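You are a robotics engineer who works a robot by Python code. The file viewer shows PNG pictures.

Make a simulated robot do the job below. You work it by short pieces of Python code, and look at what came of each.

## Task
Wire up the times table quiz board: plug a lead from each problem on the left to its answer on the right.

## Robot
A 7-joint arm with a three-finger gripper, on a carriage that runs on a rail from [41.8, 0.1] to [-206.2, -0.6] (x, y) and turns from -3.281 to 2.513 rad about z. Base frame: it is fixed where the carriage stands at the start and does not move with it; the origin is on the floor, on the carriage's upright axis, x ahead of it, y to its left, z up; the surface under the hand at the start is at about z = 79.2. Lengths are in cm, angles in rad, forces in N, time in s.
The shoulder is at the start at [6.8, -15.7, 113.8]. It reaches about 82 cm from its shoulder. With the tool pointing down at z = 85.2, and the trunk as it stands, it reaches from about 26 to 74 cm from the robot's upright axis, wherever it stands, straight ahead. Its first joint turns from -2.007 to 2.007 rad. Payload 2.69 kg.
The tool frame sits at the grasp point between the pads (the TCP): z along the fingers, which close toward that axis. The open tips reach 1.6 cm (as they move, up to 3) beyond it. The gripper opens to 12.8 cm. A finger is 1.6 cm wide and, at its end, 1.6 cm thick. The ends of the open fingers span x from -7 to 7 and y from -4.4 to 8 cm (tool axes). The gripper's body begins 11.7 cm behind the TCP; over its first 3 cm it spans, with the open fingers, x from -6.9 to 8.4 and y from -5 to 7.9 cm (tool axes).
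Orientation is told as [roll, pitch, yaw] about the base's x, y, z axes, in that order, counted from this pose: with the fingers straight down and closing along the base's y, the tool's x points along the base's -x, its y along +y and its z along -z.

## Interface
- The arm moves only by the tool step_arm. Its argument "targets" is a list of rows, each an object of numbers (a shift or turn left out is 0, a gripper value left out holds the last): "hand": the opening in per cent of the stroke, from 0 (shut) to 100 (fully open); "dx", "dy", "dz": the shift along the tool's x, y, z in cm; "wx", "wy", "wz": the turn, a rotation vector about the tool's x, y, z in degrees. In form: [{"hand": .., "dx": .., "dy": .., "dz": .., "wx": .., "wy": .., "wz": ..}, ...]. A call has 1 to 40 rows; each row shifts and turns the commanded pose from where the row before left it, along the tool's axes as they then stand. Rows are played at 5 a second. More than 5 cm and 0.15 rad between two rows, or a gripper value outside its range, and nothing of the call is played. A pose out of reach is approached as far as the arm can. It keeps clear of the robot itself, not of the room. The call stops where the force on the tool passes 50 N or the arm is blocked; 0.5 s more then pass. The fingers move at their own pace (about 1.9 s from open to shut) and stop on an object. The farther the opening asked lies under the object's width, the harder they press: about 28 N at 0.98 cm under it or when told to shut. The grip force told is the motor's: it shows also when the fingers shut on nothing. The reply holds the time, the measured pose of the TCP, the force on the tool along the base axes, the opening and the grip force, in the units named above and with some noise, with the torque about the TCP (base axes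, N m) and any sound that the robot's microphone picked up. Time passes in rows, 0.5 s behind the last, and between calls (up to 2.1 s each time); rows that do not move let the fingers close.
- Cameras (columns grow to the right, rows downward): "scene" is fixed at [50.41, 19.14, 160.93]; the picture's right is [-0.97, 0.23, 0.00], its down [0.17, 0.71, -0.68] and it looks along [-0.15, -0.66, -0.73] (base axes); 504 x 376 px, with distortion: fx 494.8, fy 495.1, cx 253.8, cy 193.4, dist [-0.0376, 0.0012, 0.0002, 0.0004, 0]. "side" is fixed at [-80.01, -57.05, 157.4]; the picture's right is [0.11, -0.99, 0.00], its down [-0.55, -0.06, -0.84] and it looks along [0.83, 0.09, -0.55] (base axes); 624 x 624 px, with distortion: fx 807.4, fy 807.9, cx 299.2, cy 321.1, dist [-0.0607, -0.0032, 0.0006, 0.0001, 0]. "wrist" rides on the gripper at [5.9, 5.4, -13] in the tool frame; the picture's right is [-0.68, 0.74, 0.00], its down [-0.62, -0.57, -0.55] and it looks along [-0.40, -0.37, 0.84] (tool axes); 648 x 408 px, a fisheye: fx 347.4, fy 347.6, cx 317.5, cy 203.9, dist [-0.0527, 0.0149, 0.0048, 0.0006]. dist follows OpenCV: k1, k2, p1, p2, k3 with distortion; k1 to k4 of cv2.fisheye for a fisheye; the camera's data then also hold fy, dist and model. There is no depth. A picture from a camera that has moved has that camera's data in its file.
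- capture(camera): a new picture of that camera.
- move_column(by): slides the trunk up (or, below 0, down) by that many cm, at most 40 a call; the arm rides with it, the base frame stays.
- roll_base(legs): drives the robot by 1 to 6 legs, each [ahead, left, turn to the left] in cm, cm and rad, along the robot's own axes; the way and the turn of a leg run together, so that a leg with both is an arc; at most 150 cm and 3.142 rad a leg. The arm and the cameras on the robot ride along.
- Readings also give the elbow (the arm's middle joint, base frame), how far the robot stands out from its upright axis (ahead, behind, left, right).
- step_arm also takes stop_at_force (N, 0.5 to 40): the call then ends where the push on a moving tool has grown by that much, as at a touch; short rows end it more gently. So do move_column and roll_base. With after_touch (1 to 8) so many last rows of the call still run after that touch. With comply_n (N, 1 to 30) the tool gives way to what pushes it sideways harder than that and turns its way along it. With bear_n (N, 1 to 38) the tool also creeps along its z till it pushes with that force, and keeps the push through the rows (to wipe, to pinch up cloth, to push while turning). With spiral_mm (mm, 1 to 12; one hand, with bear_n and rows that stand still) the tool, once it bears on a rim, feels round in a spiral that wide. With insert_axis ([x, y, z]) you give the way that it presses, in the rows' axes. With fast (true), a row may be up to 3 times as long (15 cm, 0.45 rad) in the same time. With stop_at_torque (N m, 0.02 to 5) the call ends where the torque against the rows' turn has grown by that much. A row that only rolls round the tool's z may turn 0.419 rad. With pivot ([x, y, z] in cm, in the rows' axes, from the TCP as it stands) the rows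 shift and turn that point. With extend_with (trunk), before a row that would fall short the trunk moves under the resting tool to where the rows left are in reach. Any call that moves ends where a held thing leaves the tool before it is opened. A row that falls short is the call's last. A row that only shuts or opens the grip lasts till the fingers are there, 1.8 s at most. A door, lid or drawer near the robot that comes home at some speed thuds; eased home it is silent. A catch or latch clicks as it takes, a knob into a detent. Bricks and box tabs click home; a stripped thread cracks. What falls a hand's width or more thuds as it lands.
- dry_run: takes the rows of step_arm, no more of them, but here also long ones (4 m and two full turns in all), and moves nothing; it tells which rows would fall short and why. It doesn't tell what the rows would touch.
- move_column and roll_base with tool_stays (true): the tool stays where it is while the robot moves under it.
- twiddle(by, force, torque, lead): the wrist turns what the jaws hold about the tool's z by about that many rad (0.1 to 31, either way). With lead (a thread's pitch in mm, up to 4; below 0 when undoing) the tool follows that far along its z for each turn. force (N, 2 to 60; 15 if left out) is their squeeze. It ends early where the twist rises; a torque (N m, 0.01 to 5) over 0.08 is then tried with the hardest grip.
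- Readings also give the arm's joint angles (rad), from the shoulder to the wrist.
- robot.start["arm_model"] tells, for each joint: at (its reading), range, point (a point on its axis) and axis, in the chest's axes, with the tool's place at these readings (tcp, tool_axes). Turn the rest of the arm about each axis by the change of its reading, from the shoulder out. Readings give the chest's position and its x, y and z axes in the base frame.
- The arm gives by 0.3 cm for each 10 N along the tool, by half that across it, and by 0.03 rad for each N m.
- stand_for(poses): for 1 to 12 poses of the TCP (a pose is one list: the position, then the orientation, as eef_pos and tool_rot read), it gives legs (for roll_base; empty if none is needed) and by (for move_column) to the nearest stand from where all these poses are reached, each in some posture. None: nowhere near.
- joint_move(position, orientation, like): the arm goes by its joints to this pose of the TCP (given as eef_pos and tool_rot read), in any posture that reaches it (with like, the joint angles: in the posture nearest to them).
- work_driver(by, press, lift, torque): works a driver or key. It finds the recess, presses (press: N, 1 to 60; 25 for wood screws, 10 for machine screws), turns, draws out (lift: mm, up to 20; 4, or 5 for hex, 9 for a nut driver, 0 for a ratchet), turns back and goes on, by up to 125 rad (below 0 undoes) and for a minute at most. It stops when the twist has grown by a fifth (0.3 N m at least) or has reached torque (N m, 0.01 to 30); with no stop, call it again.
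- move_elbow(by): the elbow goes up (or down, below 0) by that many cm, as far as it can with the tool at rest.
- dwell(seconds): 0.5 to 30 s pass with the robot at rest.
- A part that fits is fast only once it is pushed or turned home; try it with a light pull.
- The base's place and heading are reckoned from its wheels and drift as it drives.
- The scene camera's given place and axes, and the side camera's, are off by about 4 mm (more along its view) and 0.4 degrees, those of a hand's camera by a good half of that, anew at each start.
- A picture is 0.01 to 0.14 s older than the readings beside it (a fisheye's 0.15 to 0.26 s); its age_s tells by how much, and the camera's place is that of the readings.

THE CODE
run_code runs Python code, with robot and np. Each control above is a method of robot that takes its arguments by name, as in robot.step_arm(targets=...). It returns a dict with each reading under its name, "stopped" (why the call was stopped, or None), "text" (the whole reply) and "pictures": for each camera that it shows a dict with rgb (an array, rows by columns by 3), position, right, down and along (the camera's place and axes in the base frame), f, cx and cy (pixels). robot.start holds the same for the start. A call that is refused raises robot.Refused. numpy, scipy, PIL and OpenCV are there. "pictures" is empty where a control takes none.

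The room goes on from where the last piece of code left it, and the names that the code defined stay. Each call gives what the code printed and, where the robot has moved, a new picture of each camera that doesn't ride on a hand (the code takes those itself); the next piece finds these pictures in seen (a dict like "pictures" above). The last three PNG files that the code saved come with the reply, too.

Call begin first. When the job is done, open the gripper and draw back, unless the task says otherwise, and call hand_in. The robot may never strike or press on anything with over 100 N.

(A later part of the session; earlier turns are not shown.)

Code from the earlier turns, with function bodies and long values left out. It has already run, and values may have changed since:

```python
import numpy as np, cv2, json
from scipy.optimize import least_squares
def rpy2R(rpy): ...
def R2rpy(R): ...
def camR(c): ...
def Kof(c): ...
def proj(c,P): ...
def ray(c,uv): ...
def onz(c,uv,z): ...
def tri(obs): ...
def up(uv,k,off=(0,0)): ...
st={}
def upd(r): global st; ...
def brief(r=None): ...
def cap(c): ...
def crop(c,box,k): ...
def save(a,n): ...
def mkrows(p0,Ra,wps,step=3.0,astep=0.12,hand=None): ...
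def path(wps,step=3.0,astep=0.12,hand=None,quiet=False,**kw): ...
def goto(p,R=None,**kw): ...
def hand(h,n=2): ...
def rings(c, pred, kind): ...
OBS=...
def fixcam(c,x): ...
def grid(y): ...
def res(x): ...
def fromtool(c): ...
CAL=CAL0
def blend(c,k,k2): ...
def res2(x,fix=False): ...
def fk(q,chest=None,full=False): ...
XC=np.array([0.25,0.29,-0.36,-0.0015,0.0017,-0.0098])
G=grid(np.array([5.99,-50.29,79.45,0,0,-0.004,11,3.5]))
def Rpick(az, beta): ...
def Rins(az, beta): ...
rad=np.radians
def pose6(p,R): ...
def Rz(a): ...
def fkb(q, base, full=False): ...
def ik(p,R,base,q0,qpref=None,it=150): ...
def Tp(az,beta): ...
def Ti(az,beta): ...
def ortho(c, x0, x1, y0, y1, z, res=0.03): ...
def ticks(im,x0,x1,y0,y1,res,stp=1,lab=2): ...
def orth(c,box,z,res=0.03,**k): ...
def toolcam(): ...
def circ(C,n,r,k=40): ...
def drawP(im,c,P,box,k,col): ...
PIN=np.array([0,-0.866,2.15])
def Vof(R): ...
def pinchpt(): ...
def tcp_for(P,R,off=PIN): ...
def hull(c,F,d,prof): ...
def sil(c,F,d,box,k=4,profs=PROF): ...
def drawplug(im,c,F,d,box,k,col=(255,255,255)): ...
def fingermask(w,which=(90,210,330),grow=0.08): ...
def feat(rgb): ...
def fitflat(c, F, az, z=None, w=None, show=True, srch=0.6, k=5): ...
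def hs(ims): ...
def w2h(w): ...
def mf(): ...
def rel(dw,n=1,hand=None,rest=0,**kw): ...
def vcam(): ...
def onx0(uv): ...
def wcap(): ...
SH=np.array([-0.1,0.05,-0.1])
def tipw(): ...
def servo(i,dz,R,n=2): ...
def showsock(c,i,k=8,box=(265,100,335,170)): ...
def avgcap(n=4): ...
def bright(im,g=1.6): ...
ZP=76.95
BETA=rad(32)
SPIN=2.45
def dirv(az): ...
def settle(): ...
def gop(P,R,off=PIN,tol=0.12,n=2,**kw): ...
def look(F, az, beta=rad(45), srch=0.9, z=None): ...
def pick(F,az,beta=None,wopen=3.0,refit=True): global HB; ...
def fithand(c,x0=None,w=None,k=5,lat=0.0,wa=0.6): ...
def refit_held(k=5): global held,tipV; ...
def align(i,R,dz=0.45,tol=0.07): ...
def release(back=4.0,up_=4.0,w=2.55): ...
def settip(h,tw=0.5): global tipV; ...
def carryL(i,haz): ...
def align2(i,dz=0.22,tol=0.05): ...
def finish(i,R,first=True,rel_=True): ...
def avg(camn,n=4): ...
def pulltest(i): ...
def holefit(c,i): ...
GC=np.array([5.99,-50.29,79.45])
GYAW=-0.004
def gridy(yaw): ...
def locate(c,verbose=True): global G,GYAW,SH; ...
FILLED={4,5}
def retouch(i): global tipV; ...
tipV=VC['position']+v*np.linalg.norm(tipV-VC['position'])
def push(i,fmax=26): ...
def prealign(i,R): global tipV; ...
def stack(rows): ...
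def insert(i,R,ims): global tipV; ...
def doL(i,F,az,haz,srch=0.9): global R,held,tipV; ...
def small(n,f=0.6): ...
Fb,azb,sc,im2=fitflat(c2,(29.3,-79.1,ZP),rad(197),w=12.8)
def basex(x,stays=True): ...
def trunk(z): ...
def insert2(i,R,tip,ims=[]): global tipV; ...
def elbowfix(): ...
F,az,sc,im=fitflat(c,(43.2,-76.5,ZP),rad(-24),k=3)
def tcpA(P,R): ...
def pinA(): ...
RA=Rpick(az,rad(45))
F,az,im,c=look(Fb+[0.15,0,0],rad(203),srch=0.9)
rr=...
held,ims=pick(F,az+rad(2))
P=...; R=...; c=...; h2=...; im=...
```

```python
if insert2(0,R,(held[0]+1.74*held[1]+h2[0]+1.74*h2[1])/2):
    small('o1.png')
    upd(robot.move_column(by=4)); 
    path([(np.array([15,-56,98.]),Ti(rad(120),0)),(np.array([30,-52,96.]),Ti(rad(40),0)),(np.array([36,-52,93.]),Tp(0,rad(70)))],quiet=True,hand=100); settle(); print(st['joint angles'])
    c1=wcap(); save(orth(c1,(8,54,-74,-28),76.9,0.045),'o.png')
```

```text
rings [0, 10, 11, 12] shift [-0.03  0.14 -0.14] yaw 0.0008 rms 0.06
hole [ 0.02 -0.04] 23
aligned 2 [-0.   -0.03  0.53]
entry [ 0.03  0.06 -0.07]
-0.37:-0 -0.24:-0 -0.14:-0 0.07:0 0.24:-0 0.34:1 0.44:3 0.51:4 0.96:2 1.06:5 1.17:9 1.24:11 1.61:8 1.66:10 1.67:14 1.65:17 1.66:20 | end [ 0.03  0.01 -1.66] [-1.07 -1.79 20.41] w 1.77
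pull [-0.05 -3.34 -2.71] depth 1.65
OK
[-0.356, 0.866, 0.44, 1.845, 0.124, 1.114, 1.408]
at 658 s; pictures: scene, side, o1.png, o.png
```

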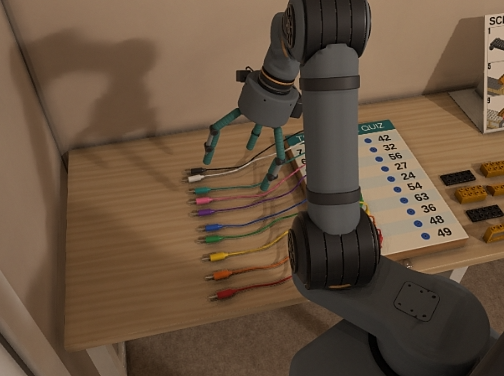

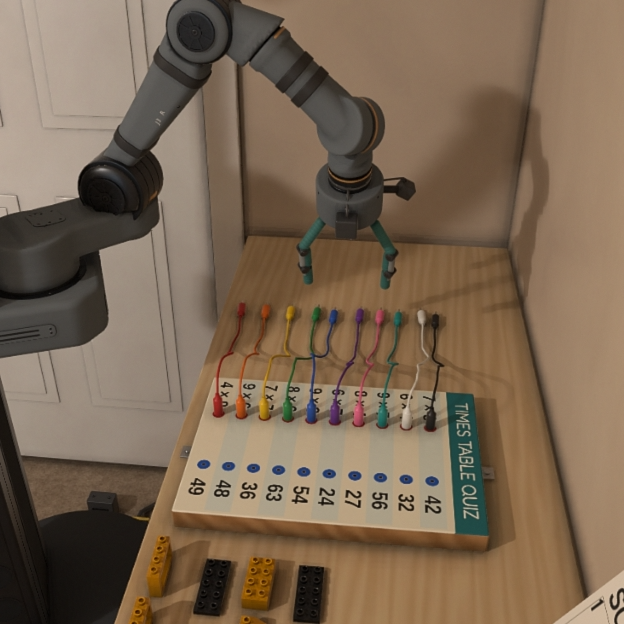

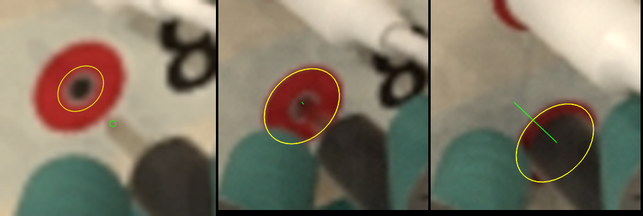

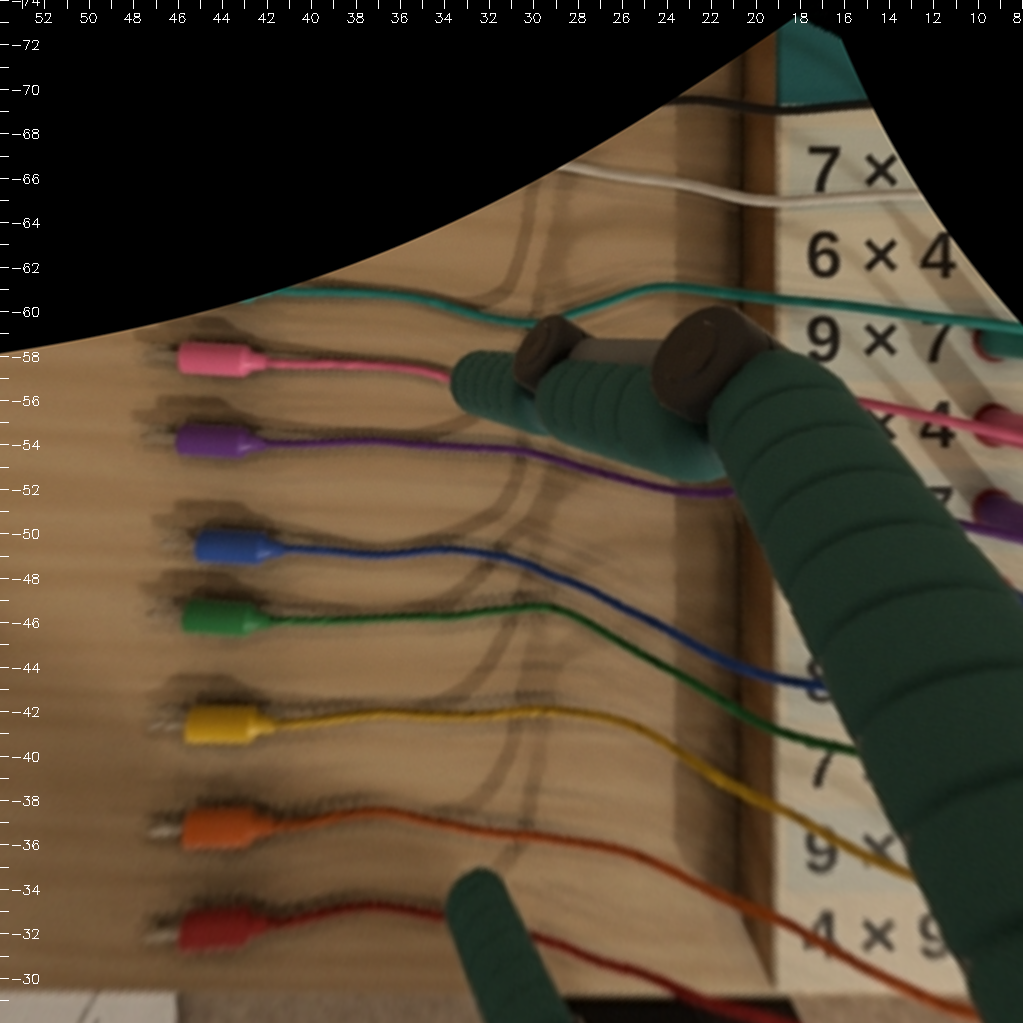

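```python
goto((34,-45,92),Tp(0,rad(60)),quiet=True,hand=55)
basex(7); upd(robot.move_elbow(by=5)); print(st['joint angles'],st['chest position'])
FAR={'black':(46.5,-67.7),'white':(46.5,-65.3),'teal':(45.7,-61.2),'pink':(46,-57.9),'purple':(46,-54.2),'blue':(45.2,-49.4),'green':(45.7,-46.2),'yellow':(45.6,-41.5),'orange':(45.8,-36.7),'red':(45.9,-32.1)}
JOB={'black':(0,12),'white':(1,14),'teal':(2,16),'pink':(3,11),'purple':(4,10),'blue':(5,13),'green':(6,18),'yellow':(7,19),'orange':(8,15),'red':(9,17)}
probs=[56,24,63,32,42,27,48,49,54,36]; ans=[42,32,56,27,24,54,63,36,48,49]
print([probs[a]==ans[b_-10] for a,b_ in JOB.values()])
def wpsR(col,haz,P,b_,zt=103):
    iL,iR=JOB[col]; A=G[iL]+SH; S=G[iR]+SH; R=Ti(haz,b_); ym=min(A[1]+4,-39)
    W=[((41,P[1],86),Tp(0,rad(60))),((33,0.5*(P[1]+ym),96),Ti(rad(15),0)),((21,ym,zt),Ti(rad(65),0)),((9,0.7*ym+0.3*min(S[1],-39),zt),Ti(rad(120),rad(5))),((-2,min(S[1],-36),97),Ti(haz-rad(10),rad(25)))]
    return [(tcp_for(p_,R_),R_) for p_,R_ in W]+[(tcp_for(S+[-2.5,0,3.0],R,tipV),R)],R
F,az,im,c=look(FAR['yellow'],0); ims=[im]; print(st['joint angles'])
R=Tp(az,BETA); Pp=F-dirv(az)*SPIN; W,_=wpsR('yellow',rad(175),Pp,BETA)
rows=mkrows(st['p'],st['R'],[(tcp_for(Pp,R),R)]+W,step=6,astep=0.3); print(len(rows),robot.dry_run(targets=rows)['text'])
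held,i2=pick(F,az); save(hs(ims+i2),'o.png'); print(st['joint angles'])
```

```text
base [7.31, 0.09, -1.182] q [-0.532, 0.981, 0.365, 2.161, 0.522, 0.946, 1.18]
[-0.4, 0.803, 0.323, 2.232, 0.576, 0.897, 1.189] [7.36, 0.2, 107.35]
[True, True, True, True, True, True, True, True, True, True]
look [ 45.3  -41.43  76.95] az -0.4 sc 0.82
[-0.562, 1.023, 0.761, 2.274, 1.145, 0.929, 0.431]
18 every row is in reach
refit [-0.28 -0.06  0.  ] 3.2 along -0.28
touch [ 42.71 -41.53  77.14] [ 0.32 -0.23  8.14]
w 1.74 27.9 [ 0.23 -1.02  4.01]
held w 1.74 s 2.51 off -0.35 ang 33.5
[-0.569, 1.134, 1.047, 2.215, 1.15, 1.175, 0.059]
at 678 s; pictures: scene, side, o.png
```

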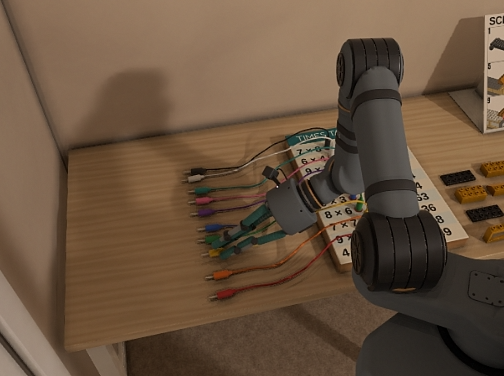

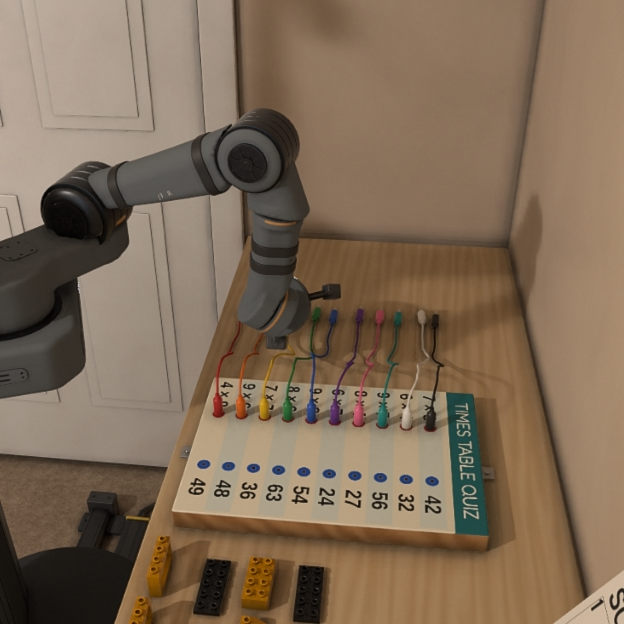

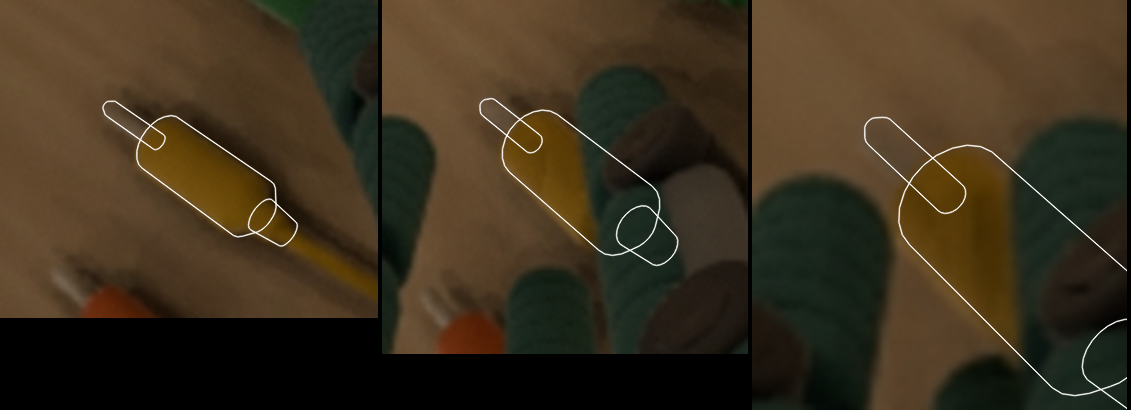

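```python
b_=settip(held); W,R=wpsR('yellow',rad(175),pinchpt(),b_); A_=[];B_=[]
for k,w_ in enumerate(W):
    path([w_],step=2,astep=0.1,quiet=True,stop_at_force=8)
    if st['stopped']: break
    if k>=1:
        A_.append(crop(cap('scene'),(230,60,480,300),1.3)); B_.append(crop(cap('side'),(130,230,380,500),1.3))
print(st['joint angles'],st['gripper_width'])
save(stack([A_,B_]),'o.png'); settle(); h2,im,c=refit_held(4); locate(c); save(hs([im,c['rgb']]),'w.png')
```

```text
t 699.3 p [8.45, -38.04, 104.56] rot [0.047, -0.077, -1.569] F [-0.2, -0.2, -0.5] M [0.01, -0.03, -0.02] w 1.74 ff 27.9 stop None ["joints allow a turn about the tool's z of: [4.014, -1.92]"]
   err 0.51 cm 0.005 rad q [-0.023, 0.909, -0.302, 2.161, -0.34, 1.47, -0.953]
[0.438, 1.114, 0.51, 2.175, -0.01, 1.171, -2.688] 1.74
held w 1.74 s 2.46 off -0.25 ang 32.0 tip [0.   1.17 5.89]
rings [10, 12, 19] shift [-0.23  0.03 -0.3 ] yaw -0.0064 rms 0.21
at 711 s; pictures: scene, side, o.png, w.png
```

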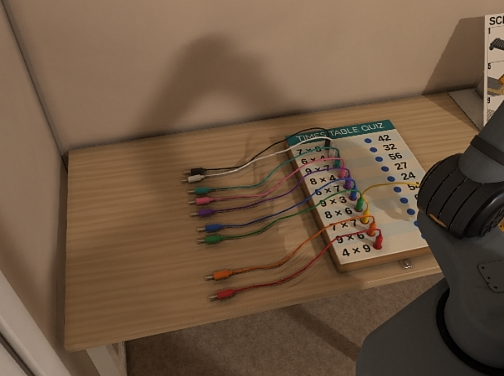

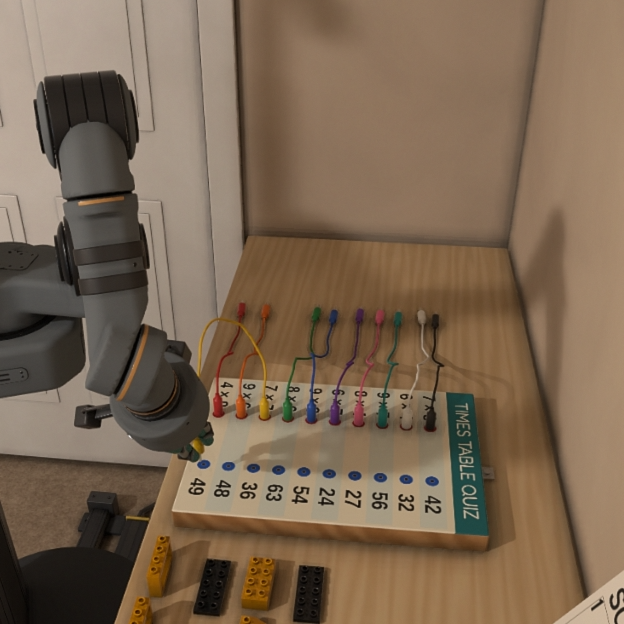

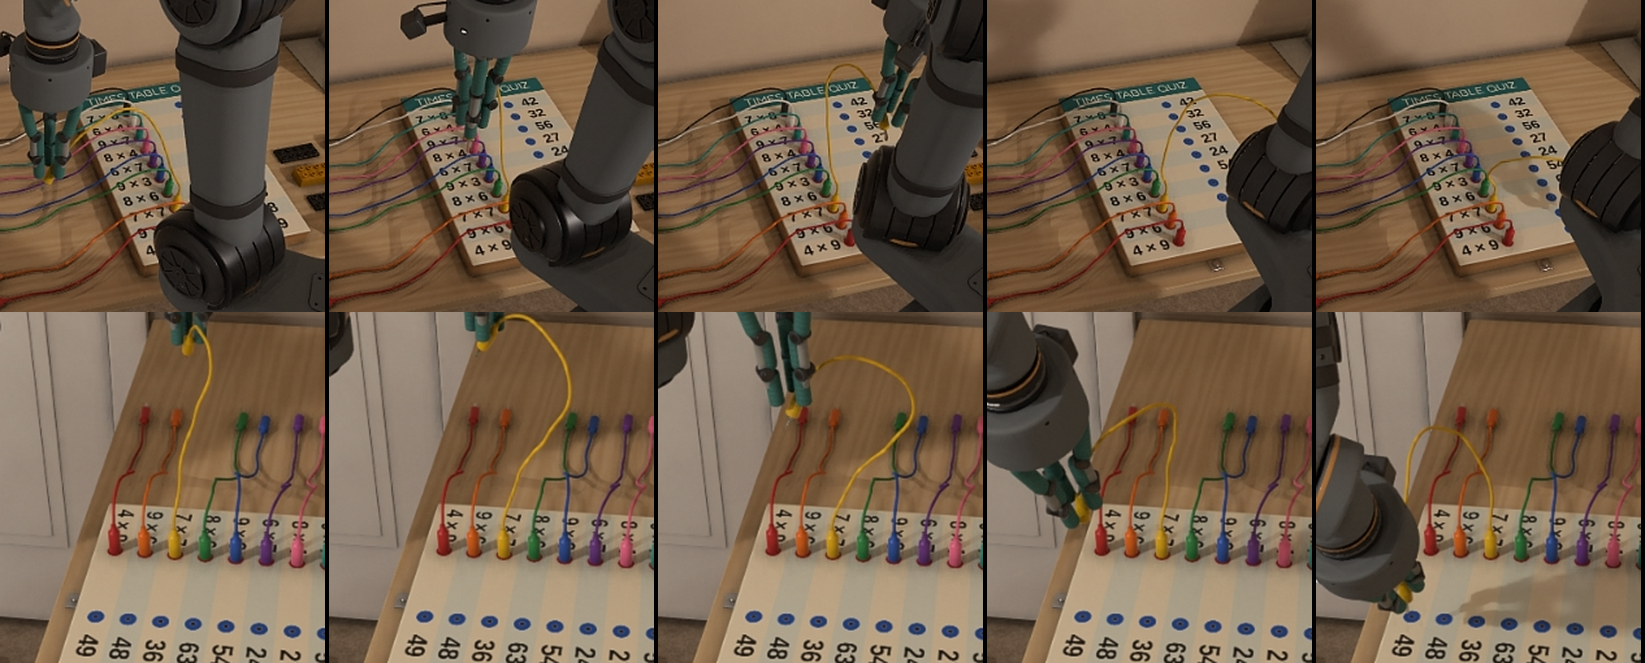

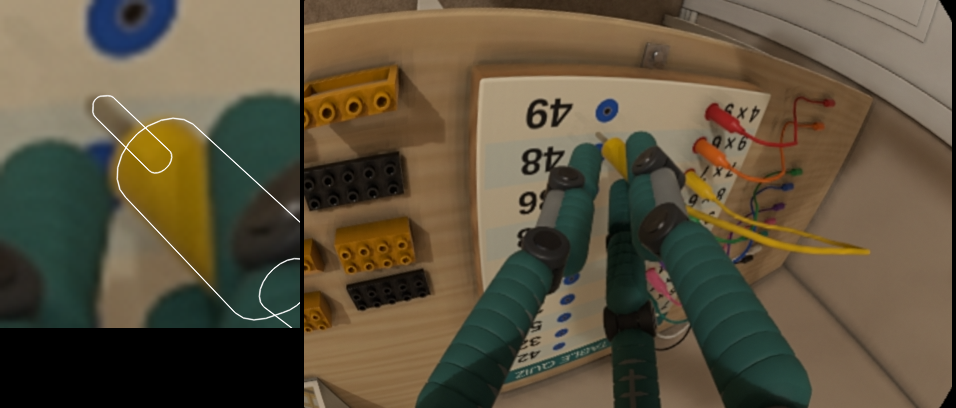

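```python
GB=gridy(0.0)   # board frame
RES=0.04; MX=np.arange(-9.5,21.5,RES); MY=np.arange(-73.5,-29.5,RES); XX,YY=np.meshgrid(MX,MY)
acc=np.zeros(XX.shape); wsum=np.zeros(XX.shape); fm0=cv2.dilate(fingermask(12.8,grow=0.5).astype(np.uint8),np.ones((15,15))).astype(np.float32)
stackI=[];stackW=[]
for ci,c0 in enumerate(CAL):
    c=fixcam(fromtool(c0),XC); ob=[(i,uv) for k,i,uv in OBS if k==ci]; idx=[i for i,_ in ob]; U=np.array([u for _,u in ob])
    s_=least_squares(lambda x:(proj(fixcam(c,x),GB[idx])-U).ravel(),np.zeros(6),loss='soft_l1',f_scale=0.3); c=fixcam(c,s_.x)
    P=np.c_[XX.ravel(),YY.ravel(),np.full(XX.size,GC[2])]; uv=proj(c,P).astype(np.float32); u=uv[:,0].reshape(XX.shape); v=uv[:,1].reshape(XX.shape)
    g=c['rgb'].astype(np.float32); green=((g[...,1]>g[...,0]*1.25)).astype(np.uint8)
    I=cv2.remap(np.log(g[...,1]*0.5+g[...,0]*0.5+10),u,v,cv2.INTER_LINEAR); m=cv2.remap(np.maximum(fm0,cv2.dilate(green,np.ones((5,5)))).astype(np.float32),u,v,cv2.INTER_NEAREST,borderValue=1)
    sc=np.abs(np.gradient(u,axis=0)*np.gradient(v,axis=1)-np.gradient(u,axis=1)*np.gradient(v,axis=0))
    I=I-cv2.GaussianBlur(cv2.dilate(I,np.ones((31,31))),(0,0),10)
    stackI.append(I); stackW.append((m<0.5)*sc**2)
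SI=np.array(stackI); SW=np.array(stackW); med=np.nanmedian(np.where(SW>0,SI,np.nan),0); SW=SW*(np.abs(SI-med)<0.5)
MAP=((SI*SW).sum(0)/(SW.sum(0)+1e-9)).astype(np.float32)
FEAT=[(x,GB[i][1]) for i in range(10) for x in (0.49,-2.9,-4.6,11.49,13.7,16.0,18.3)]
im=np.clip(255*np.exp(MAP),0,255).astype(np.uint8); im=cv2.cvtColor(im,cv2.COLOR_GRAY2RGB)
for x,y in FEAT: cv2.circle(im,(int((x-MX[0])/RES),int((y-MY[0])/RES)),3,(255,0,0),-1)
save(cv2.resize(im[:,::-1],None,fx=0.7,fy=0.7,interpolation=cv2.INTER_AREA),'o.png')
```

```text
code50:15: RuntimeWarning: All-NaN slice encountered
  SI=np.array(stackI); SW=np.array(stackW); med=np.nanmedian(np.where(SW>0,SI,np.nan),0); SW=SW*(np.abs(SI-med)<0.5)
at 711 s; pictures: o.png
```

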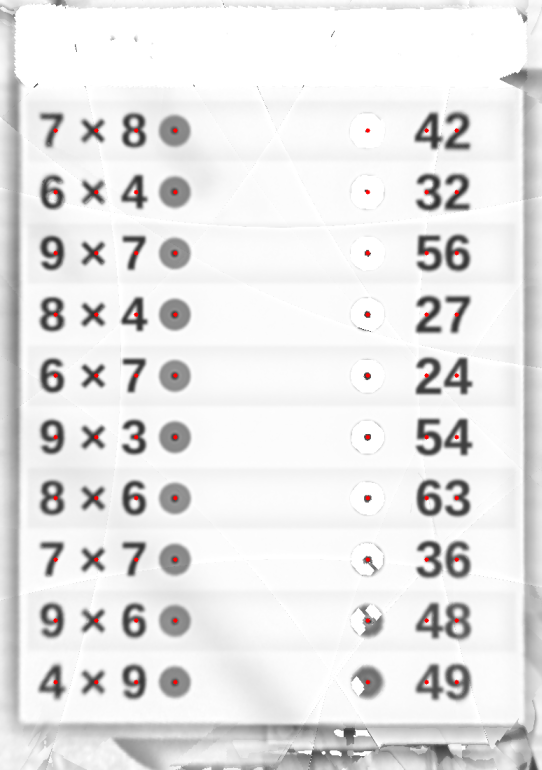

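```python
FEAT=np.array([(x,GB[i][1],GC[2]) for i in range(10) for x in (-2.95,-4.65,13.8,16.1,18.45)])
def b2w(P,t,yaw): return (np.atleast_2d(P)-GC)@Rz(yaw).T+GC+t
def digits(c,fm,srch=0.5):
    out=[]; g=c['rgb'].astype(np.float32); L=np.log(g[...,1]*0.5+g[...,0]*0.5+10); fmf=fm.astype(np.float32); n=int(srch/RES)
    for P in FEAT:
        ix=int(round((P[0]-MX[0])/RES)); iy=int(round((P[1]-MY[0])/RES)); hx,hy=24,33
        T=MAP[iy-hy:iy+hy+1,ix-hx:ix+hx+1]; P0=np.array([MX[ix],MY[iy],GC[2]])
        cor=proj(c,b2w(P0+np.array([[1,1.3,0],[1,-1.3,0],[-1,1.3,0],[-1,-1.3,0]]),SH,GYAW))
        if cor.min()<8 or cor[:,0].max()>640 or cor[:,1].max()>400: continue
        if cv2.contourArea(cv2.convexHull(cor.astype(np.float32)))<330: continue
        X,Y=np.meshgrid(P0[0]+RES*np.arange(-hx-n,hx+n+1),P0[1]+RES*np.arange(-hy-n,hy+n+1))
        uv=proj(c,b2w(np.c_[X.ravel(),Y.ravel(),np.full(X.size,GC[2])],SH,GYAW)).astype(np.float32); u=uv[:,0].reshape(X.shape); v=uv[:,1].reshape(X.shape)
        if cv2.remap(fmf,u[n:-n,n:-n],v[n:-n,n:-n],cv2.INTER_NEAREST).mean()>0.02: continue
        I=cv2.remap(L,u,v,cv2.INTER_LINEAR); Rm=cv2.matchTemplate(I,T,cv2.TM_CCOEFF_NORMED); _,mx,_,(a,b_)=cv2.minMaxLoc(Rm)
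        if mx<0.9 or a in (0,2*n) or b_ in (0,2*n): continue
        da=0.5*(Rm[b_,a-1]-Rm[b_,a+1])/(Rm[b_,a-1]-2*mx+Rm[b_,a+1]); db=0.5*(Rm[b_-1,a]-Rm[b_+1,a])/(Rm[b_-1,a]-2*mx+Rm[b_+1,a])
        out.append((P0,proj(c,b2w(P0+[(a+da-n)*RES,(b_+db-n)*RES,0],SH,GYAW))[0]))
    return out
def locate(c,verbose=True):
    global SH,G,GYAW
    fm=fingermask(c.get('w',st['gripper_width'])); y0=GYAW; s0=SH.copy()
    for it in range(2 if verbose else 1):
        Gs=G+SH; o=rings(c,Gs[:10],'r')+rings(c,Gs[10:],'b'); ob=[]; idx=[]
        for i,x in enumerate(o):
            if x is None or i in FILLED: continue
            uv=np.round(proj(c,circ(x[1],(0,0,1),0.95,16))).astype(int)
            if fm[np.clip(uv[:,1],0,407),np.clip(uv[:,0],0,647)].any(): continue
            if abs(x[2]-0.86)>0.05: continue
            ob.append((GB[i],x[0])); idx.append(i)
        dg=digits(c,fm,0.7 if verbose else 0.5); ob+=dg
        if len(ob)<2:
            print('too few marks',len(ob)); return None
        PB=np.array([p_ for p_,_ in ob]); U=np.array([u for _,u in ob])
        s_=least_squares(lambda t: np.r_[(proj(c,b2w(PB,t[:3],t[3]))-U).ravel(),(t[2]+0.15)/0.5,(t[3]-y0)/0.015,(t[:2]-s0[:2])/2],np.r_[SH,GYAW],loss='soft_l1',f_scale=0.4); SH=s_.x[:3]; GYAW=s_.x[3]; G=gridy(GYAW)
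    if verbose: print('rings',idx,'digits',len(dg),'shift',SH,'yaw %.4f rms %.2f'%(GYAW,np.sqrt(np.mean(s_.fun**2))))
    return SH
locate(c); locate(c); print(holefit(c,19))
insert2(19,R,(held[0]+1.74*held[1]+h2[0]+1.74*h2[1])/2)
```

```text
rings [14, 15] digits 11 shift [-0.    0.03 -0.02] yaw -0.0018 rms 0.19
rings [14, 15] digits 11 shift [-0.    0.03 -0.02] yaw -0.0017 rms 0.18
(array([-0.  , -0.29]), np.float64(0.620687806153537))
rings [12, 19] digits 3 shift [-0.16  0.08 -0.29] yaw -0.0030 rms 0.23
hole [ 0.03 -0.01] 28
aligned 2 [0.   0.02 0.44]
entry [ 0.04  0.07 -0.22]
too few marks 1
too few marks 0
too few marks 0
too few marks 0
-0.32:-1 -0.12:-1 0.03:-0 0.22:0 0.37:3 0.55:3 0.77:2 0.99:5 1.05:8 1.17:10 1.42:8 1.62:10 1.62:16 1.62:19 | end [-0.16  0.2  -1.62] [-0.73  0.28 19.34] w 1.74
too few marks 1
pull [ 2.04 -0.42 -3.74] depth 1.63
OK
at 734 s; pictures: scene, side, o.png
```

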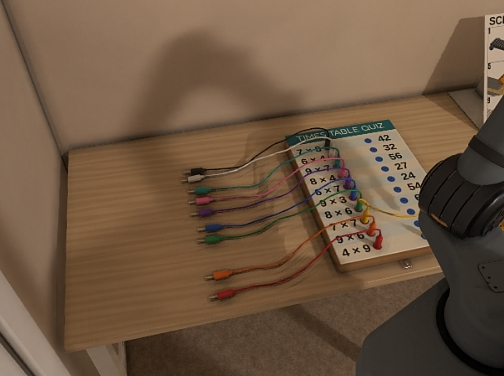

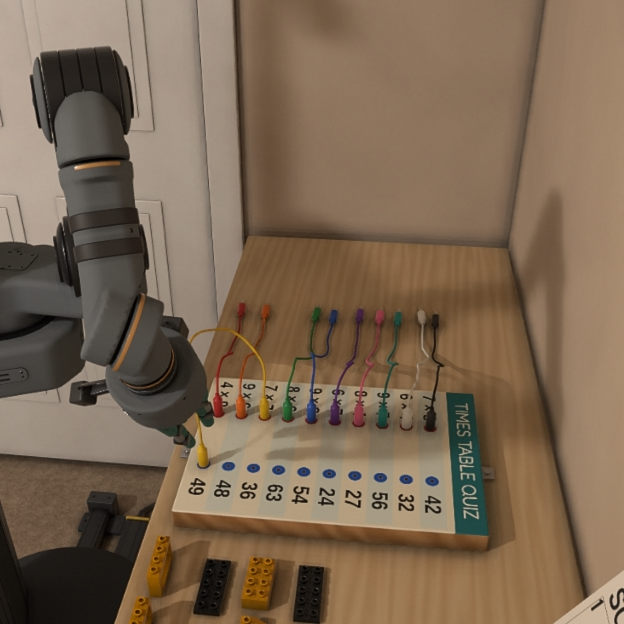

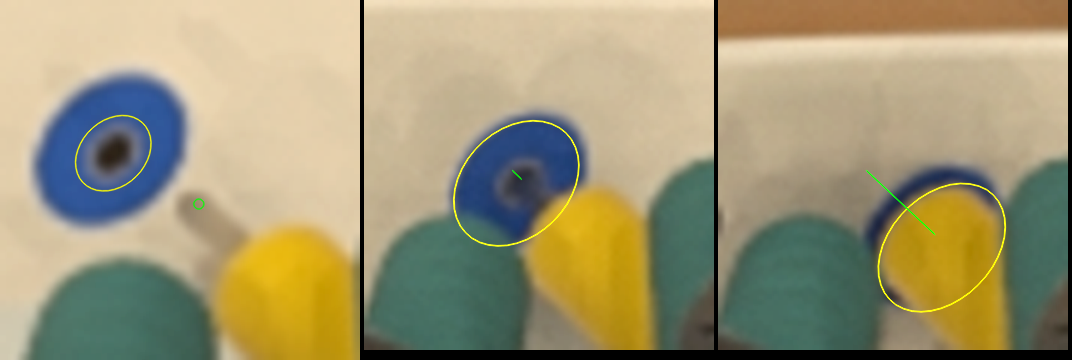

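```python
def goback(y):
    p=st['p']; ym=min(y,-40)
    path([(np.array([p[0]-1,min(p[1],-36),103.]),Ti(rad(150),rad(15))),(np.array([10,min(0.5*(p[1]+ym),-39),106.]),Ti(rad(100),0)),(np.array([27,ym,104.]),Ti(rad(30),0)),(np.array([37,y,93.]),Tp(0,rad(70)))],quiet=True,hand=30)
def pickR(col,az=0.0,wopen=2.8,srch=0.9):
    global held,ims
    F,az,im,c=look(FAR[col],az,srch=srch); ims=[bright(im,1.4)]
    held,i2=pick(F,az,wopen=wopen); ims+=[bright(i,1.4) for i in i2]
    if held is None or not(1.65<st['gripper_width']<1.9) or not(2.15<held[2][0]<2.85): print('BAD PICK'); save(hs(ims),'o.png'); return False
    return True
def carryR(col,haz,zt=104):
    global R,h2
    b_=settip(held); W,R=wpsR(col,haz,pinchpt(),b_,zt)
    path(W[:4],step=2.5,astep=0.12,quiet=True,stop_at_force=8)
    if st['stopped']: return False
    path(W[4:],step=2,astep=0.1,quiet=True,stop_at_force=8)
    if st['stopped']: return False
    settle(); h2,im,c=refit_held(4); locate(c); ims.append(im); save(c['rgb'],'w.png'); print(st['joint angles'])
    t1=held[0]+1.74*held[1]; t2=h2[0]+1.74*h2[1]
    if np.linalg.norm(t2-t1)>0.25: print('tip estimates differ'); save(hs(ims),'o.png'); return False
    return True
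def insR(col):
    ok=insert2(JOB[col][1],R,(held[0]+1.74*held[1]+h2[0]+1.74*h2[1])/2,ims)
    if ok: small('o1.png',0.7)
    return ok
goback(-46)
if pickR('green',wopen=2.7) and carryR('green',rad(165)): insR('green')
```

```text
look [ 45.32 -46.36  76.95] az -3.7 sc 0.67
refit [-0.1   0.14  0.  ] 2.2 along -0.11
touch [ 42.93 -46.21  77.06] [ 0.39 -1.11  5.08]
w 1.76 24.7 [-0.37  0.33  3.51]
held w 1.76 s 2.47 off -0.31 ang 34.6
t 775.1 p [8.66, -40.17, 106.18] rot [0.044, -0.066, -1.567] F [-0.2, 0.2, 0.2] M [0.0, -0.02, 0.0] w 1.76 ff 25.0 stop None ["joints allow a turn about the tool's z of: [4.014, -2.094]"]
   err 0.52 cm 0.011 rad q [-0.147, 1.014, -0.182, 1.963, -0.394, 1.576, -0.967]
held w 1.76 s 2.50 off -0.30 ang 34.3 tip [0.   1.31 5.88]
rings [18] digits 4 shift [-0.11 -0.05 -0.13] yaw -0.0019 rms 0.12
[0.237, 1.339, 0.564, 2.051, 0.059, 1.227, -2.602]
rings [10, 12, 13, 18] digits 5 shift [-0.16 -0.04 -0.15] yaw -0.0027 rms 0.35
hole [ 0.03 -0.02] 26
aligned 3 [-0.01 -0.01  0.48]
entry [-0.11  0.09 -0.09]
-0.25:-0 -0.18:-0 -0.05:1 0.09:0 0.33:1 0.57:3 0.84:3 1.02:2 1.18:6 1.21:9 1.39:8 1.61:9 1.64:12 1.60:15 1.63:18 1.65:24 | end [ 0.05  0.02 -1.65] [ 0.3  -1.22 24.03] w 1.76
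pull [ 2.02 -1.07 -3.02] depth 1.63
OK
at 813 s; pictures: scene, side, w.png, o1.png
```

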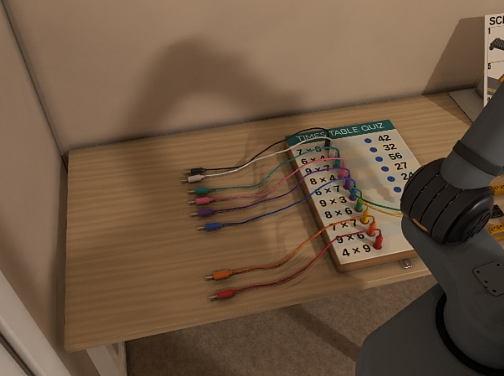

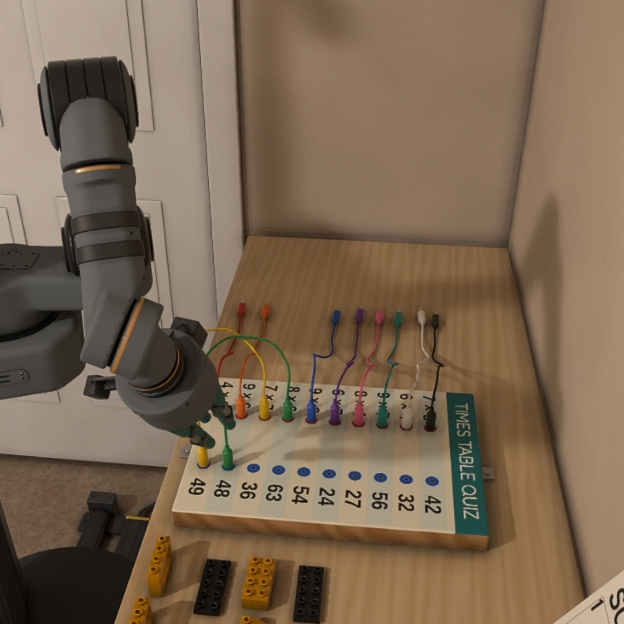

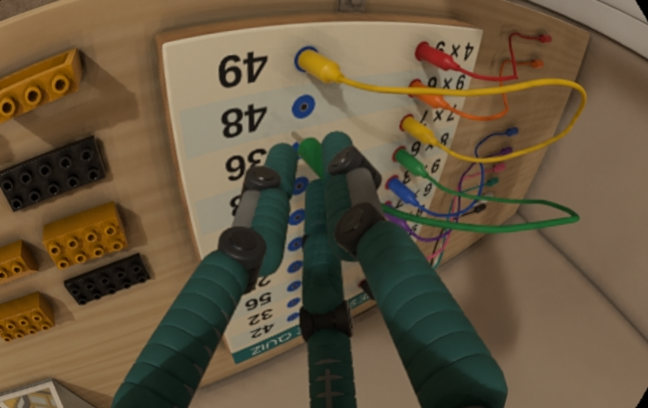

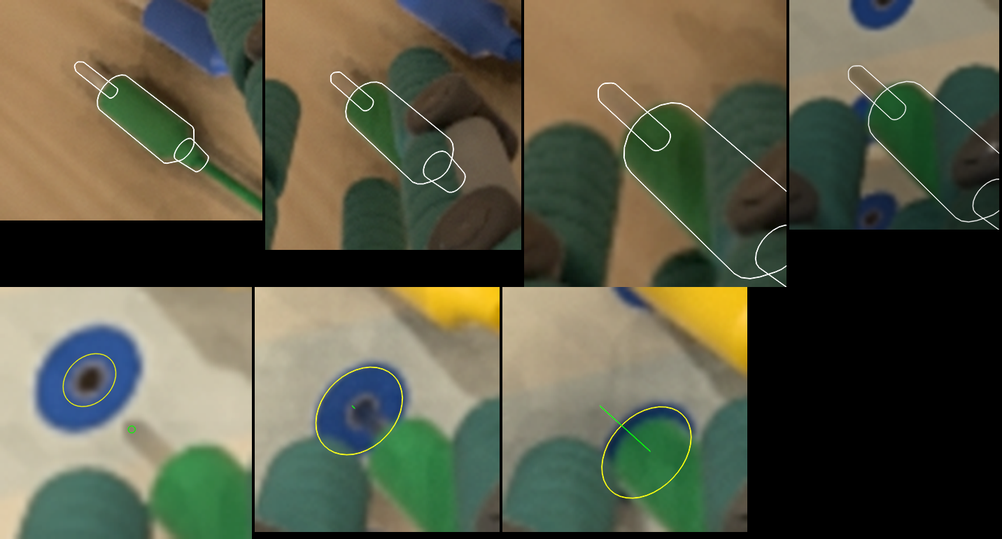

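```python
goback(-38); print(st['joint angles'])
def dry(col,haz,az=0.0):
    F=np.r_[FAR[col],ZP]; R=Tp(az,BETA); Pp=F-dirv(az)*SPIN; W,Ri=wpsR(col,haz,Pp,BETA,104); Rl=Tp(az,rad(45))
    rows=mkrows(st['p'],st['R'],[(F+[-5.5,-1.5,6],Rl),(tcp_for(Pp,R),R)]+W+[(tcp_for(G[JOB[col][1]]+[0,0,-2],Ri,tipV),Ri)],step=5,astep=0.25); t=robot.dry_run(targets=rows[:40])['text']; print(len(rows),t); return t.startswith('every')
if dry('red',rad(165),rad(5)):
    if pickR('red',rad(5)) and carryR('red',rad(165)): insR('red')
```

```text
t 819.2 p [36.48, -37.88, 92.9] rot [-0.181, 0.294, 2.596] F [0.0, -0.7, 0.3] M [-0.02, 0.01, -0.03] w 3.83 ff 0.1 stop None ["joints allow a turn about the tool's z of: [1.396, -4.538]"]
   err 0.54 cm 0.009 rad q [-0.942, 1.246, 0.248, 2.149, 0.253, 0.918, 1.569]
[-0.942, 1.246, 0.248, 2.149, 0.253, 0.918, 1.569]
25 every row is in reach
look [ 45.39 -32.18  76.95] az 5.1 sc 0.68
refit [-0.08 -0.02  0.  ] 1.6 along -0.08
touch [ 43.01 -32.39  77.05] [0.62 0.1  6.63]
w 1.76 27.7 [ 0.63 -0.34  3.44]
held w 1.76 s 2.49 off -0.30 ang 33.8
held w 1.76 s 2.49 off -0.30 ang 33.7 tip [0.   1.27 5.88]
rings [17] digits 4 shift [-0.16 -0.07 -0.25] yaw -0.0016 rms 0.12
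[0.201, 1.279, 0.592, 1.943, 0.065, 1.292, -2.539]
rings [10, 12, 17] digits 5 shift [-0.13 -0.09 -0.33] yaw -0.0015 rms 0.44
hole [ 0.02 -0.03] 26
aligned 2 [-0.   -0.07  0.42]
entry [ 0.01 -0.05 -0.09]
-0.24:0 -0.13:0 0.09:-0 0.17:0 0.32:1 0.49:2 0.76:3 1.05:3 1.17:4 1.30:8 1.40:9 1.72:8 1.75:12 1.75:15 1.76:18 1.64:23 | end [ 0.06  0.03 -1.64] [-0.63 -0.21 22.73] w 1.76
pull [ 2.21  1.71 -2.8 ] depth 1.76
OK
at 890 s; pictures: scene, side, w.png, o1.png
```

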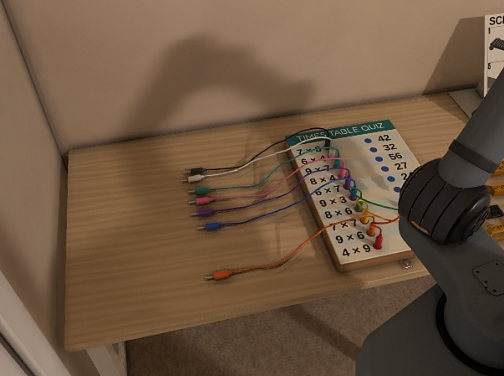

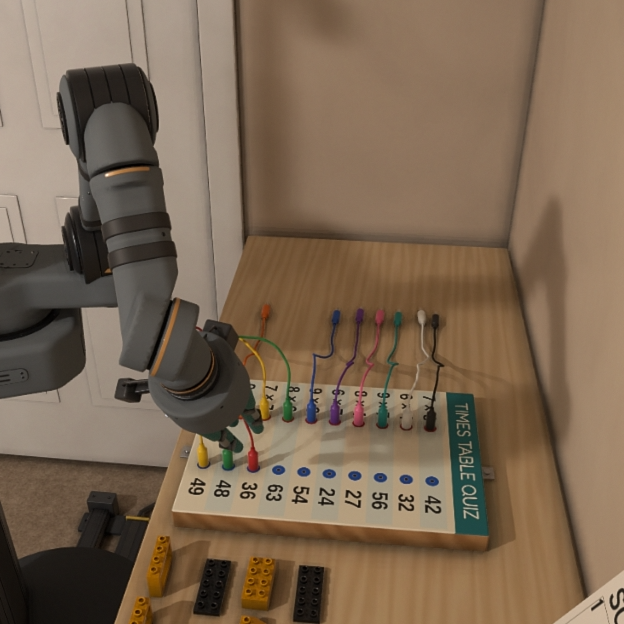

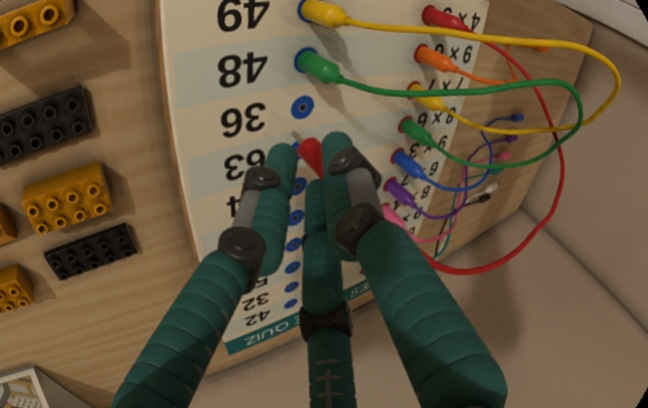

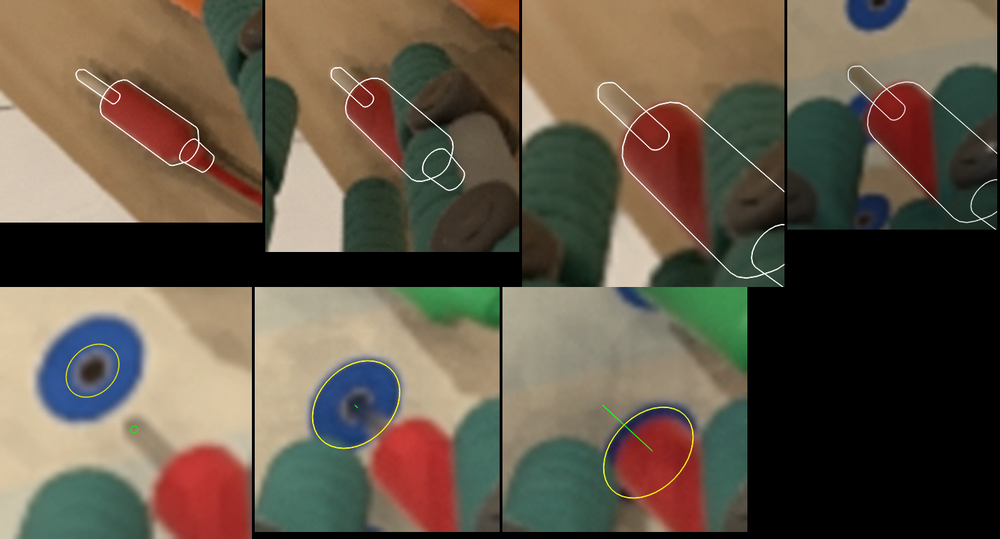

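```python
goback(-58); print(st['joint angles']); save(hs([crop(cap('scene'),(230,60,480,300),2),crop(cap('side'),(130,260,480,520),2)]),'s.png')
upd(robot.move_elbow(by=8)); print(st['joint angles'])
if dry('teal',rad(165)):
    if pickR('teal',0,wopen=2.7) and carryR('teal',rad(165)): insR('teal')
```

```text
t 896.7 p [36.76, -58.19, 93.35] rot [-0.185, 0.301, 2.584] F [-0.4, -0.1, -0.4] M [0.0, 0.02, 0.0] w 3.88 ff 0.0 stop None ["joints allow a turn about the tool's z of: [1.396, -4.712]"]
   err 0.46 cm 0.007 rad q [-0.812, 1.133, 0.85, 1.054, -0.054, 1.47, 1.618]
[-0.812, 1.133, 0.85, 1.054, -0.054, 1.47, 1.618]
[-0.087, 0.206, 0.579, 1.573, 0.124, 1.1, 1.824]
26 every row is in reach
look [ 45.65 -61.22  76.95] az -3.6 sc 0.78
refit [-0.3  -0.04  0.  ] 2.3 along -0.29
touch [ 42.93 -61.16  77.18] [0.37 0.66 6.83]
w 1.84 28.2 [0.43 0.35 5.25]
held w 1.79 s 2.42 off -0.31 ang 35.0
held w 1.79 s 2.49 off -0.37 ang 36.4 tip [0.   1.38 5.82]
rings [16] digits 4 shift [-0.09 -0.1  -0.23] yaw -0.0017 rms 0.11
[1.318, -0.377, 0.513, 2.192, 0.569, 0.942, -2.276]
t 946.0 p [-1.93, -44.17, 86.79] rot [0.315, -0.498, -0.861] F [0.7, 0.4, 1.0] M [0.03, 0.0, 0.0] w 1.79 ff 27.6 stop None ["joints allow a turn about the tool's z of: [5.411, -0.698]"]
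   err 0.52 cm 0.006 rad q [1.293, -0.396, 0.511, 2.267, 0.672, 0.871, -2.321]
rings [10, 11, 16] digits 5 shift [-0.11  0.05 -0.15] yaw -0.0024 rms 0.27
hole [ 0.01 -0.02] 25
aligned 3 [-0.03  0.04  0.39]
entry [ 0.03 -0.05 -0.05]
-0.27:-0 -0.10:-0 0.05:2 0.32:1 0.28:1 0.39:2 0.64:3 0.85:3 1.03:3 1.10:7 1.27:10 1.47:8 1.65:9 1.60:15 1.65:21 | end [ 0.01  0.03 -1.65] [-0.08 -0.57 20.77] w 1.76
pull [ 0.44  2.81 -6.07] depth 1.68
OK
at 970 s; pictures: scene, side, s.png, w.png, o1.png
```

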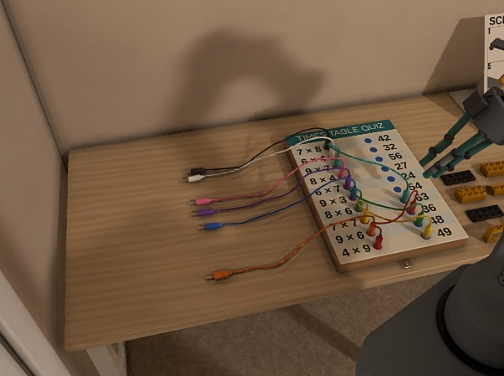

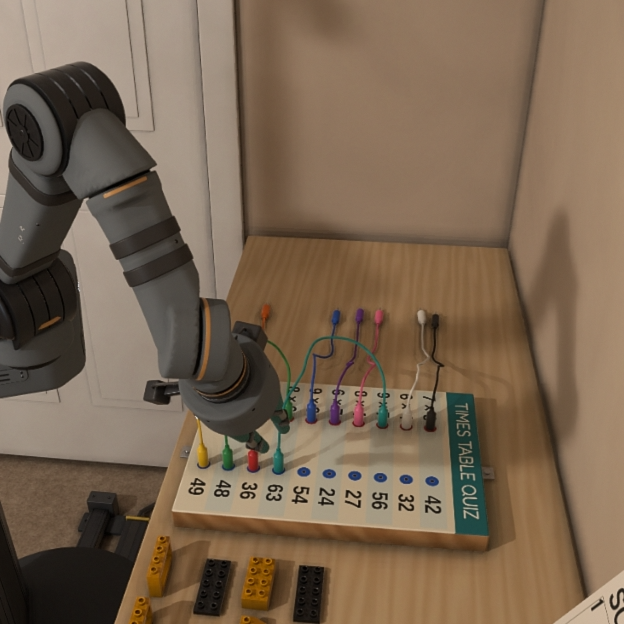

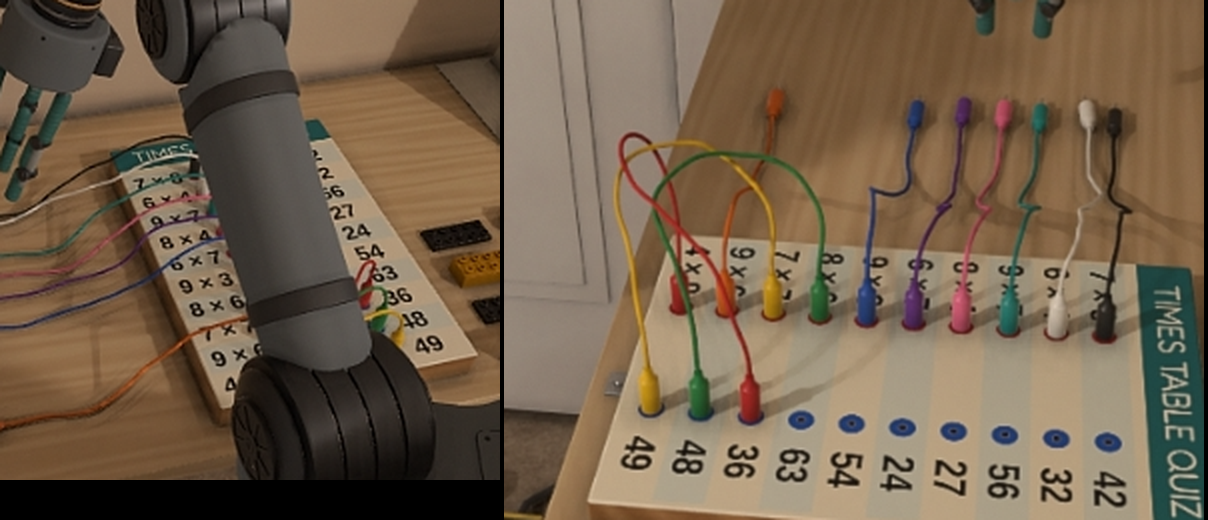

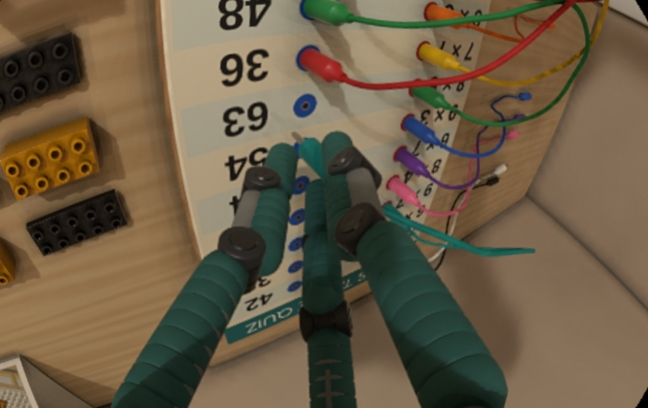

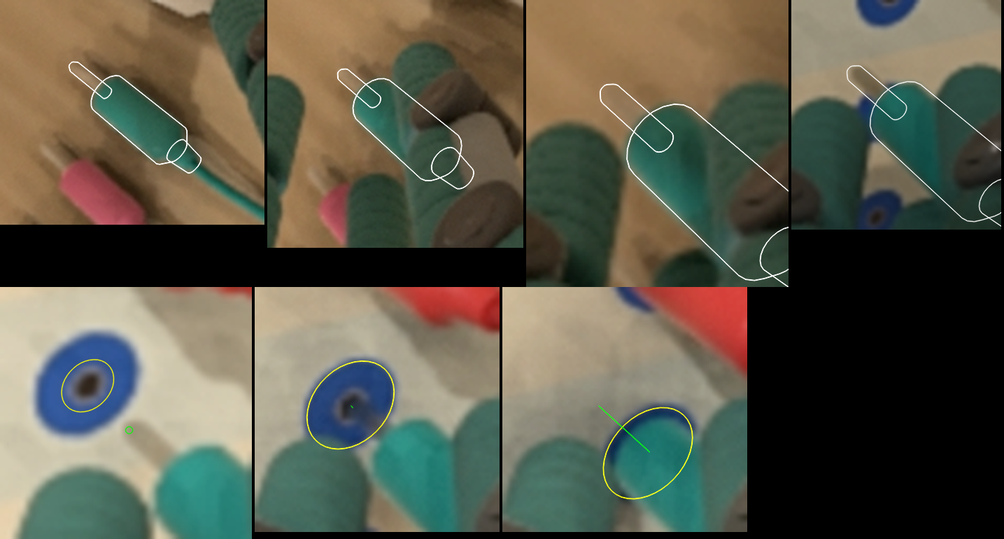

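```python
goback(-39); print(st['joint angles'])
if dry('orange',rad(165),rad(5)):
    if pickR('orange',rad(5)) and carryR('orange',rad(165),zt=106): insR('orange')
```

```text
[-0.272, 0.295, 0.072, 2.417, 0.422, 0.703, 1.785]
26 every row is in reach
t 977.7 p [40.39, -39.09, 82.66] rot [-0.468, 0.664, 2.547] F [0.5, -0.3, -0.7] M [-0.01, 0.0, 0.0] w 7.06 ff 0.1 stop None ["joints allow a turn about the tool's z of: [2.967, -4.014]"]
   err 0.51 cm 0.008 rad q [-0.417, 0.815, 0.777, 2.44, 1.299, 0.918, 0.176]
look [ 45.28 -36.91  76.95] az 2.3 sc 0.58
refit [-0.21  0.13  0.  ] 3.6 along -0.20
touch [ 42.61 -37.    77.15] [0.5  0.19 4.07]
w 1.8 28.3 [0.04 0.39 1.16]
held w 1.80 s 2.90 off -0.35 ang 30.4
BAD PICK
at 990 s; pictures: scene, side, o.png
```

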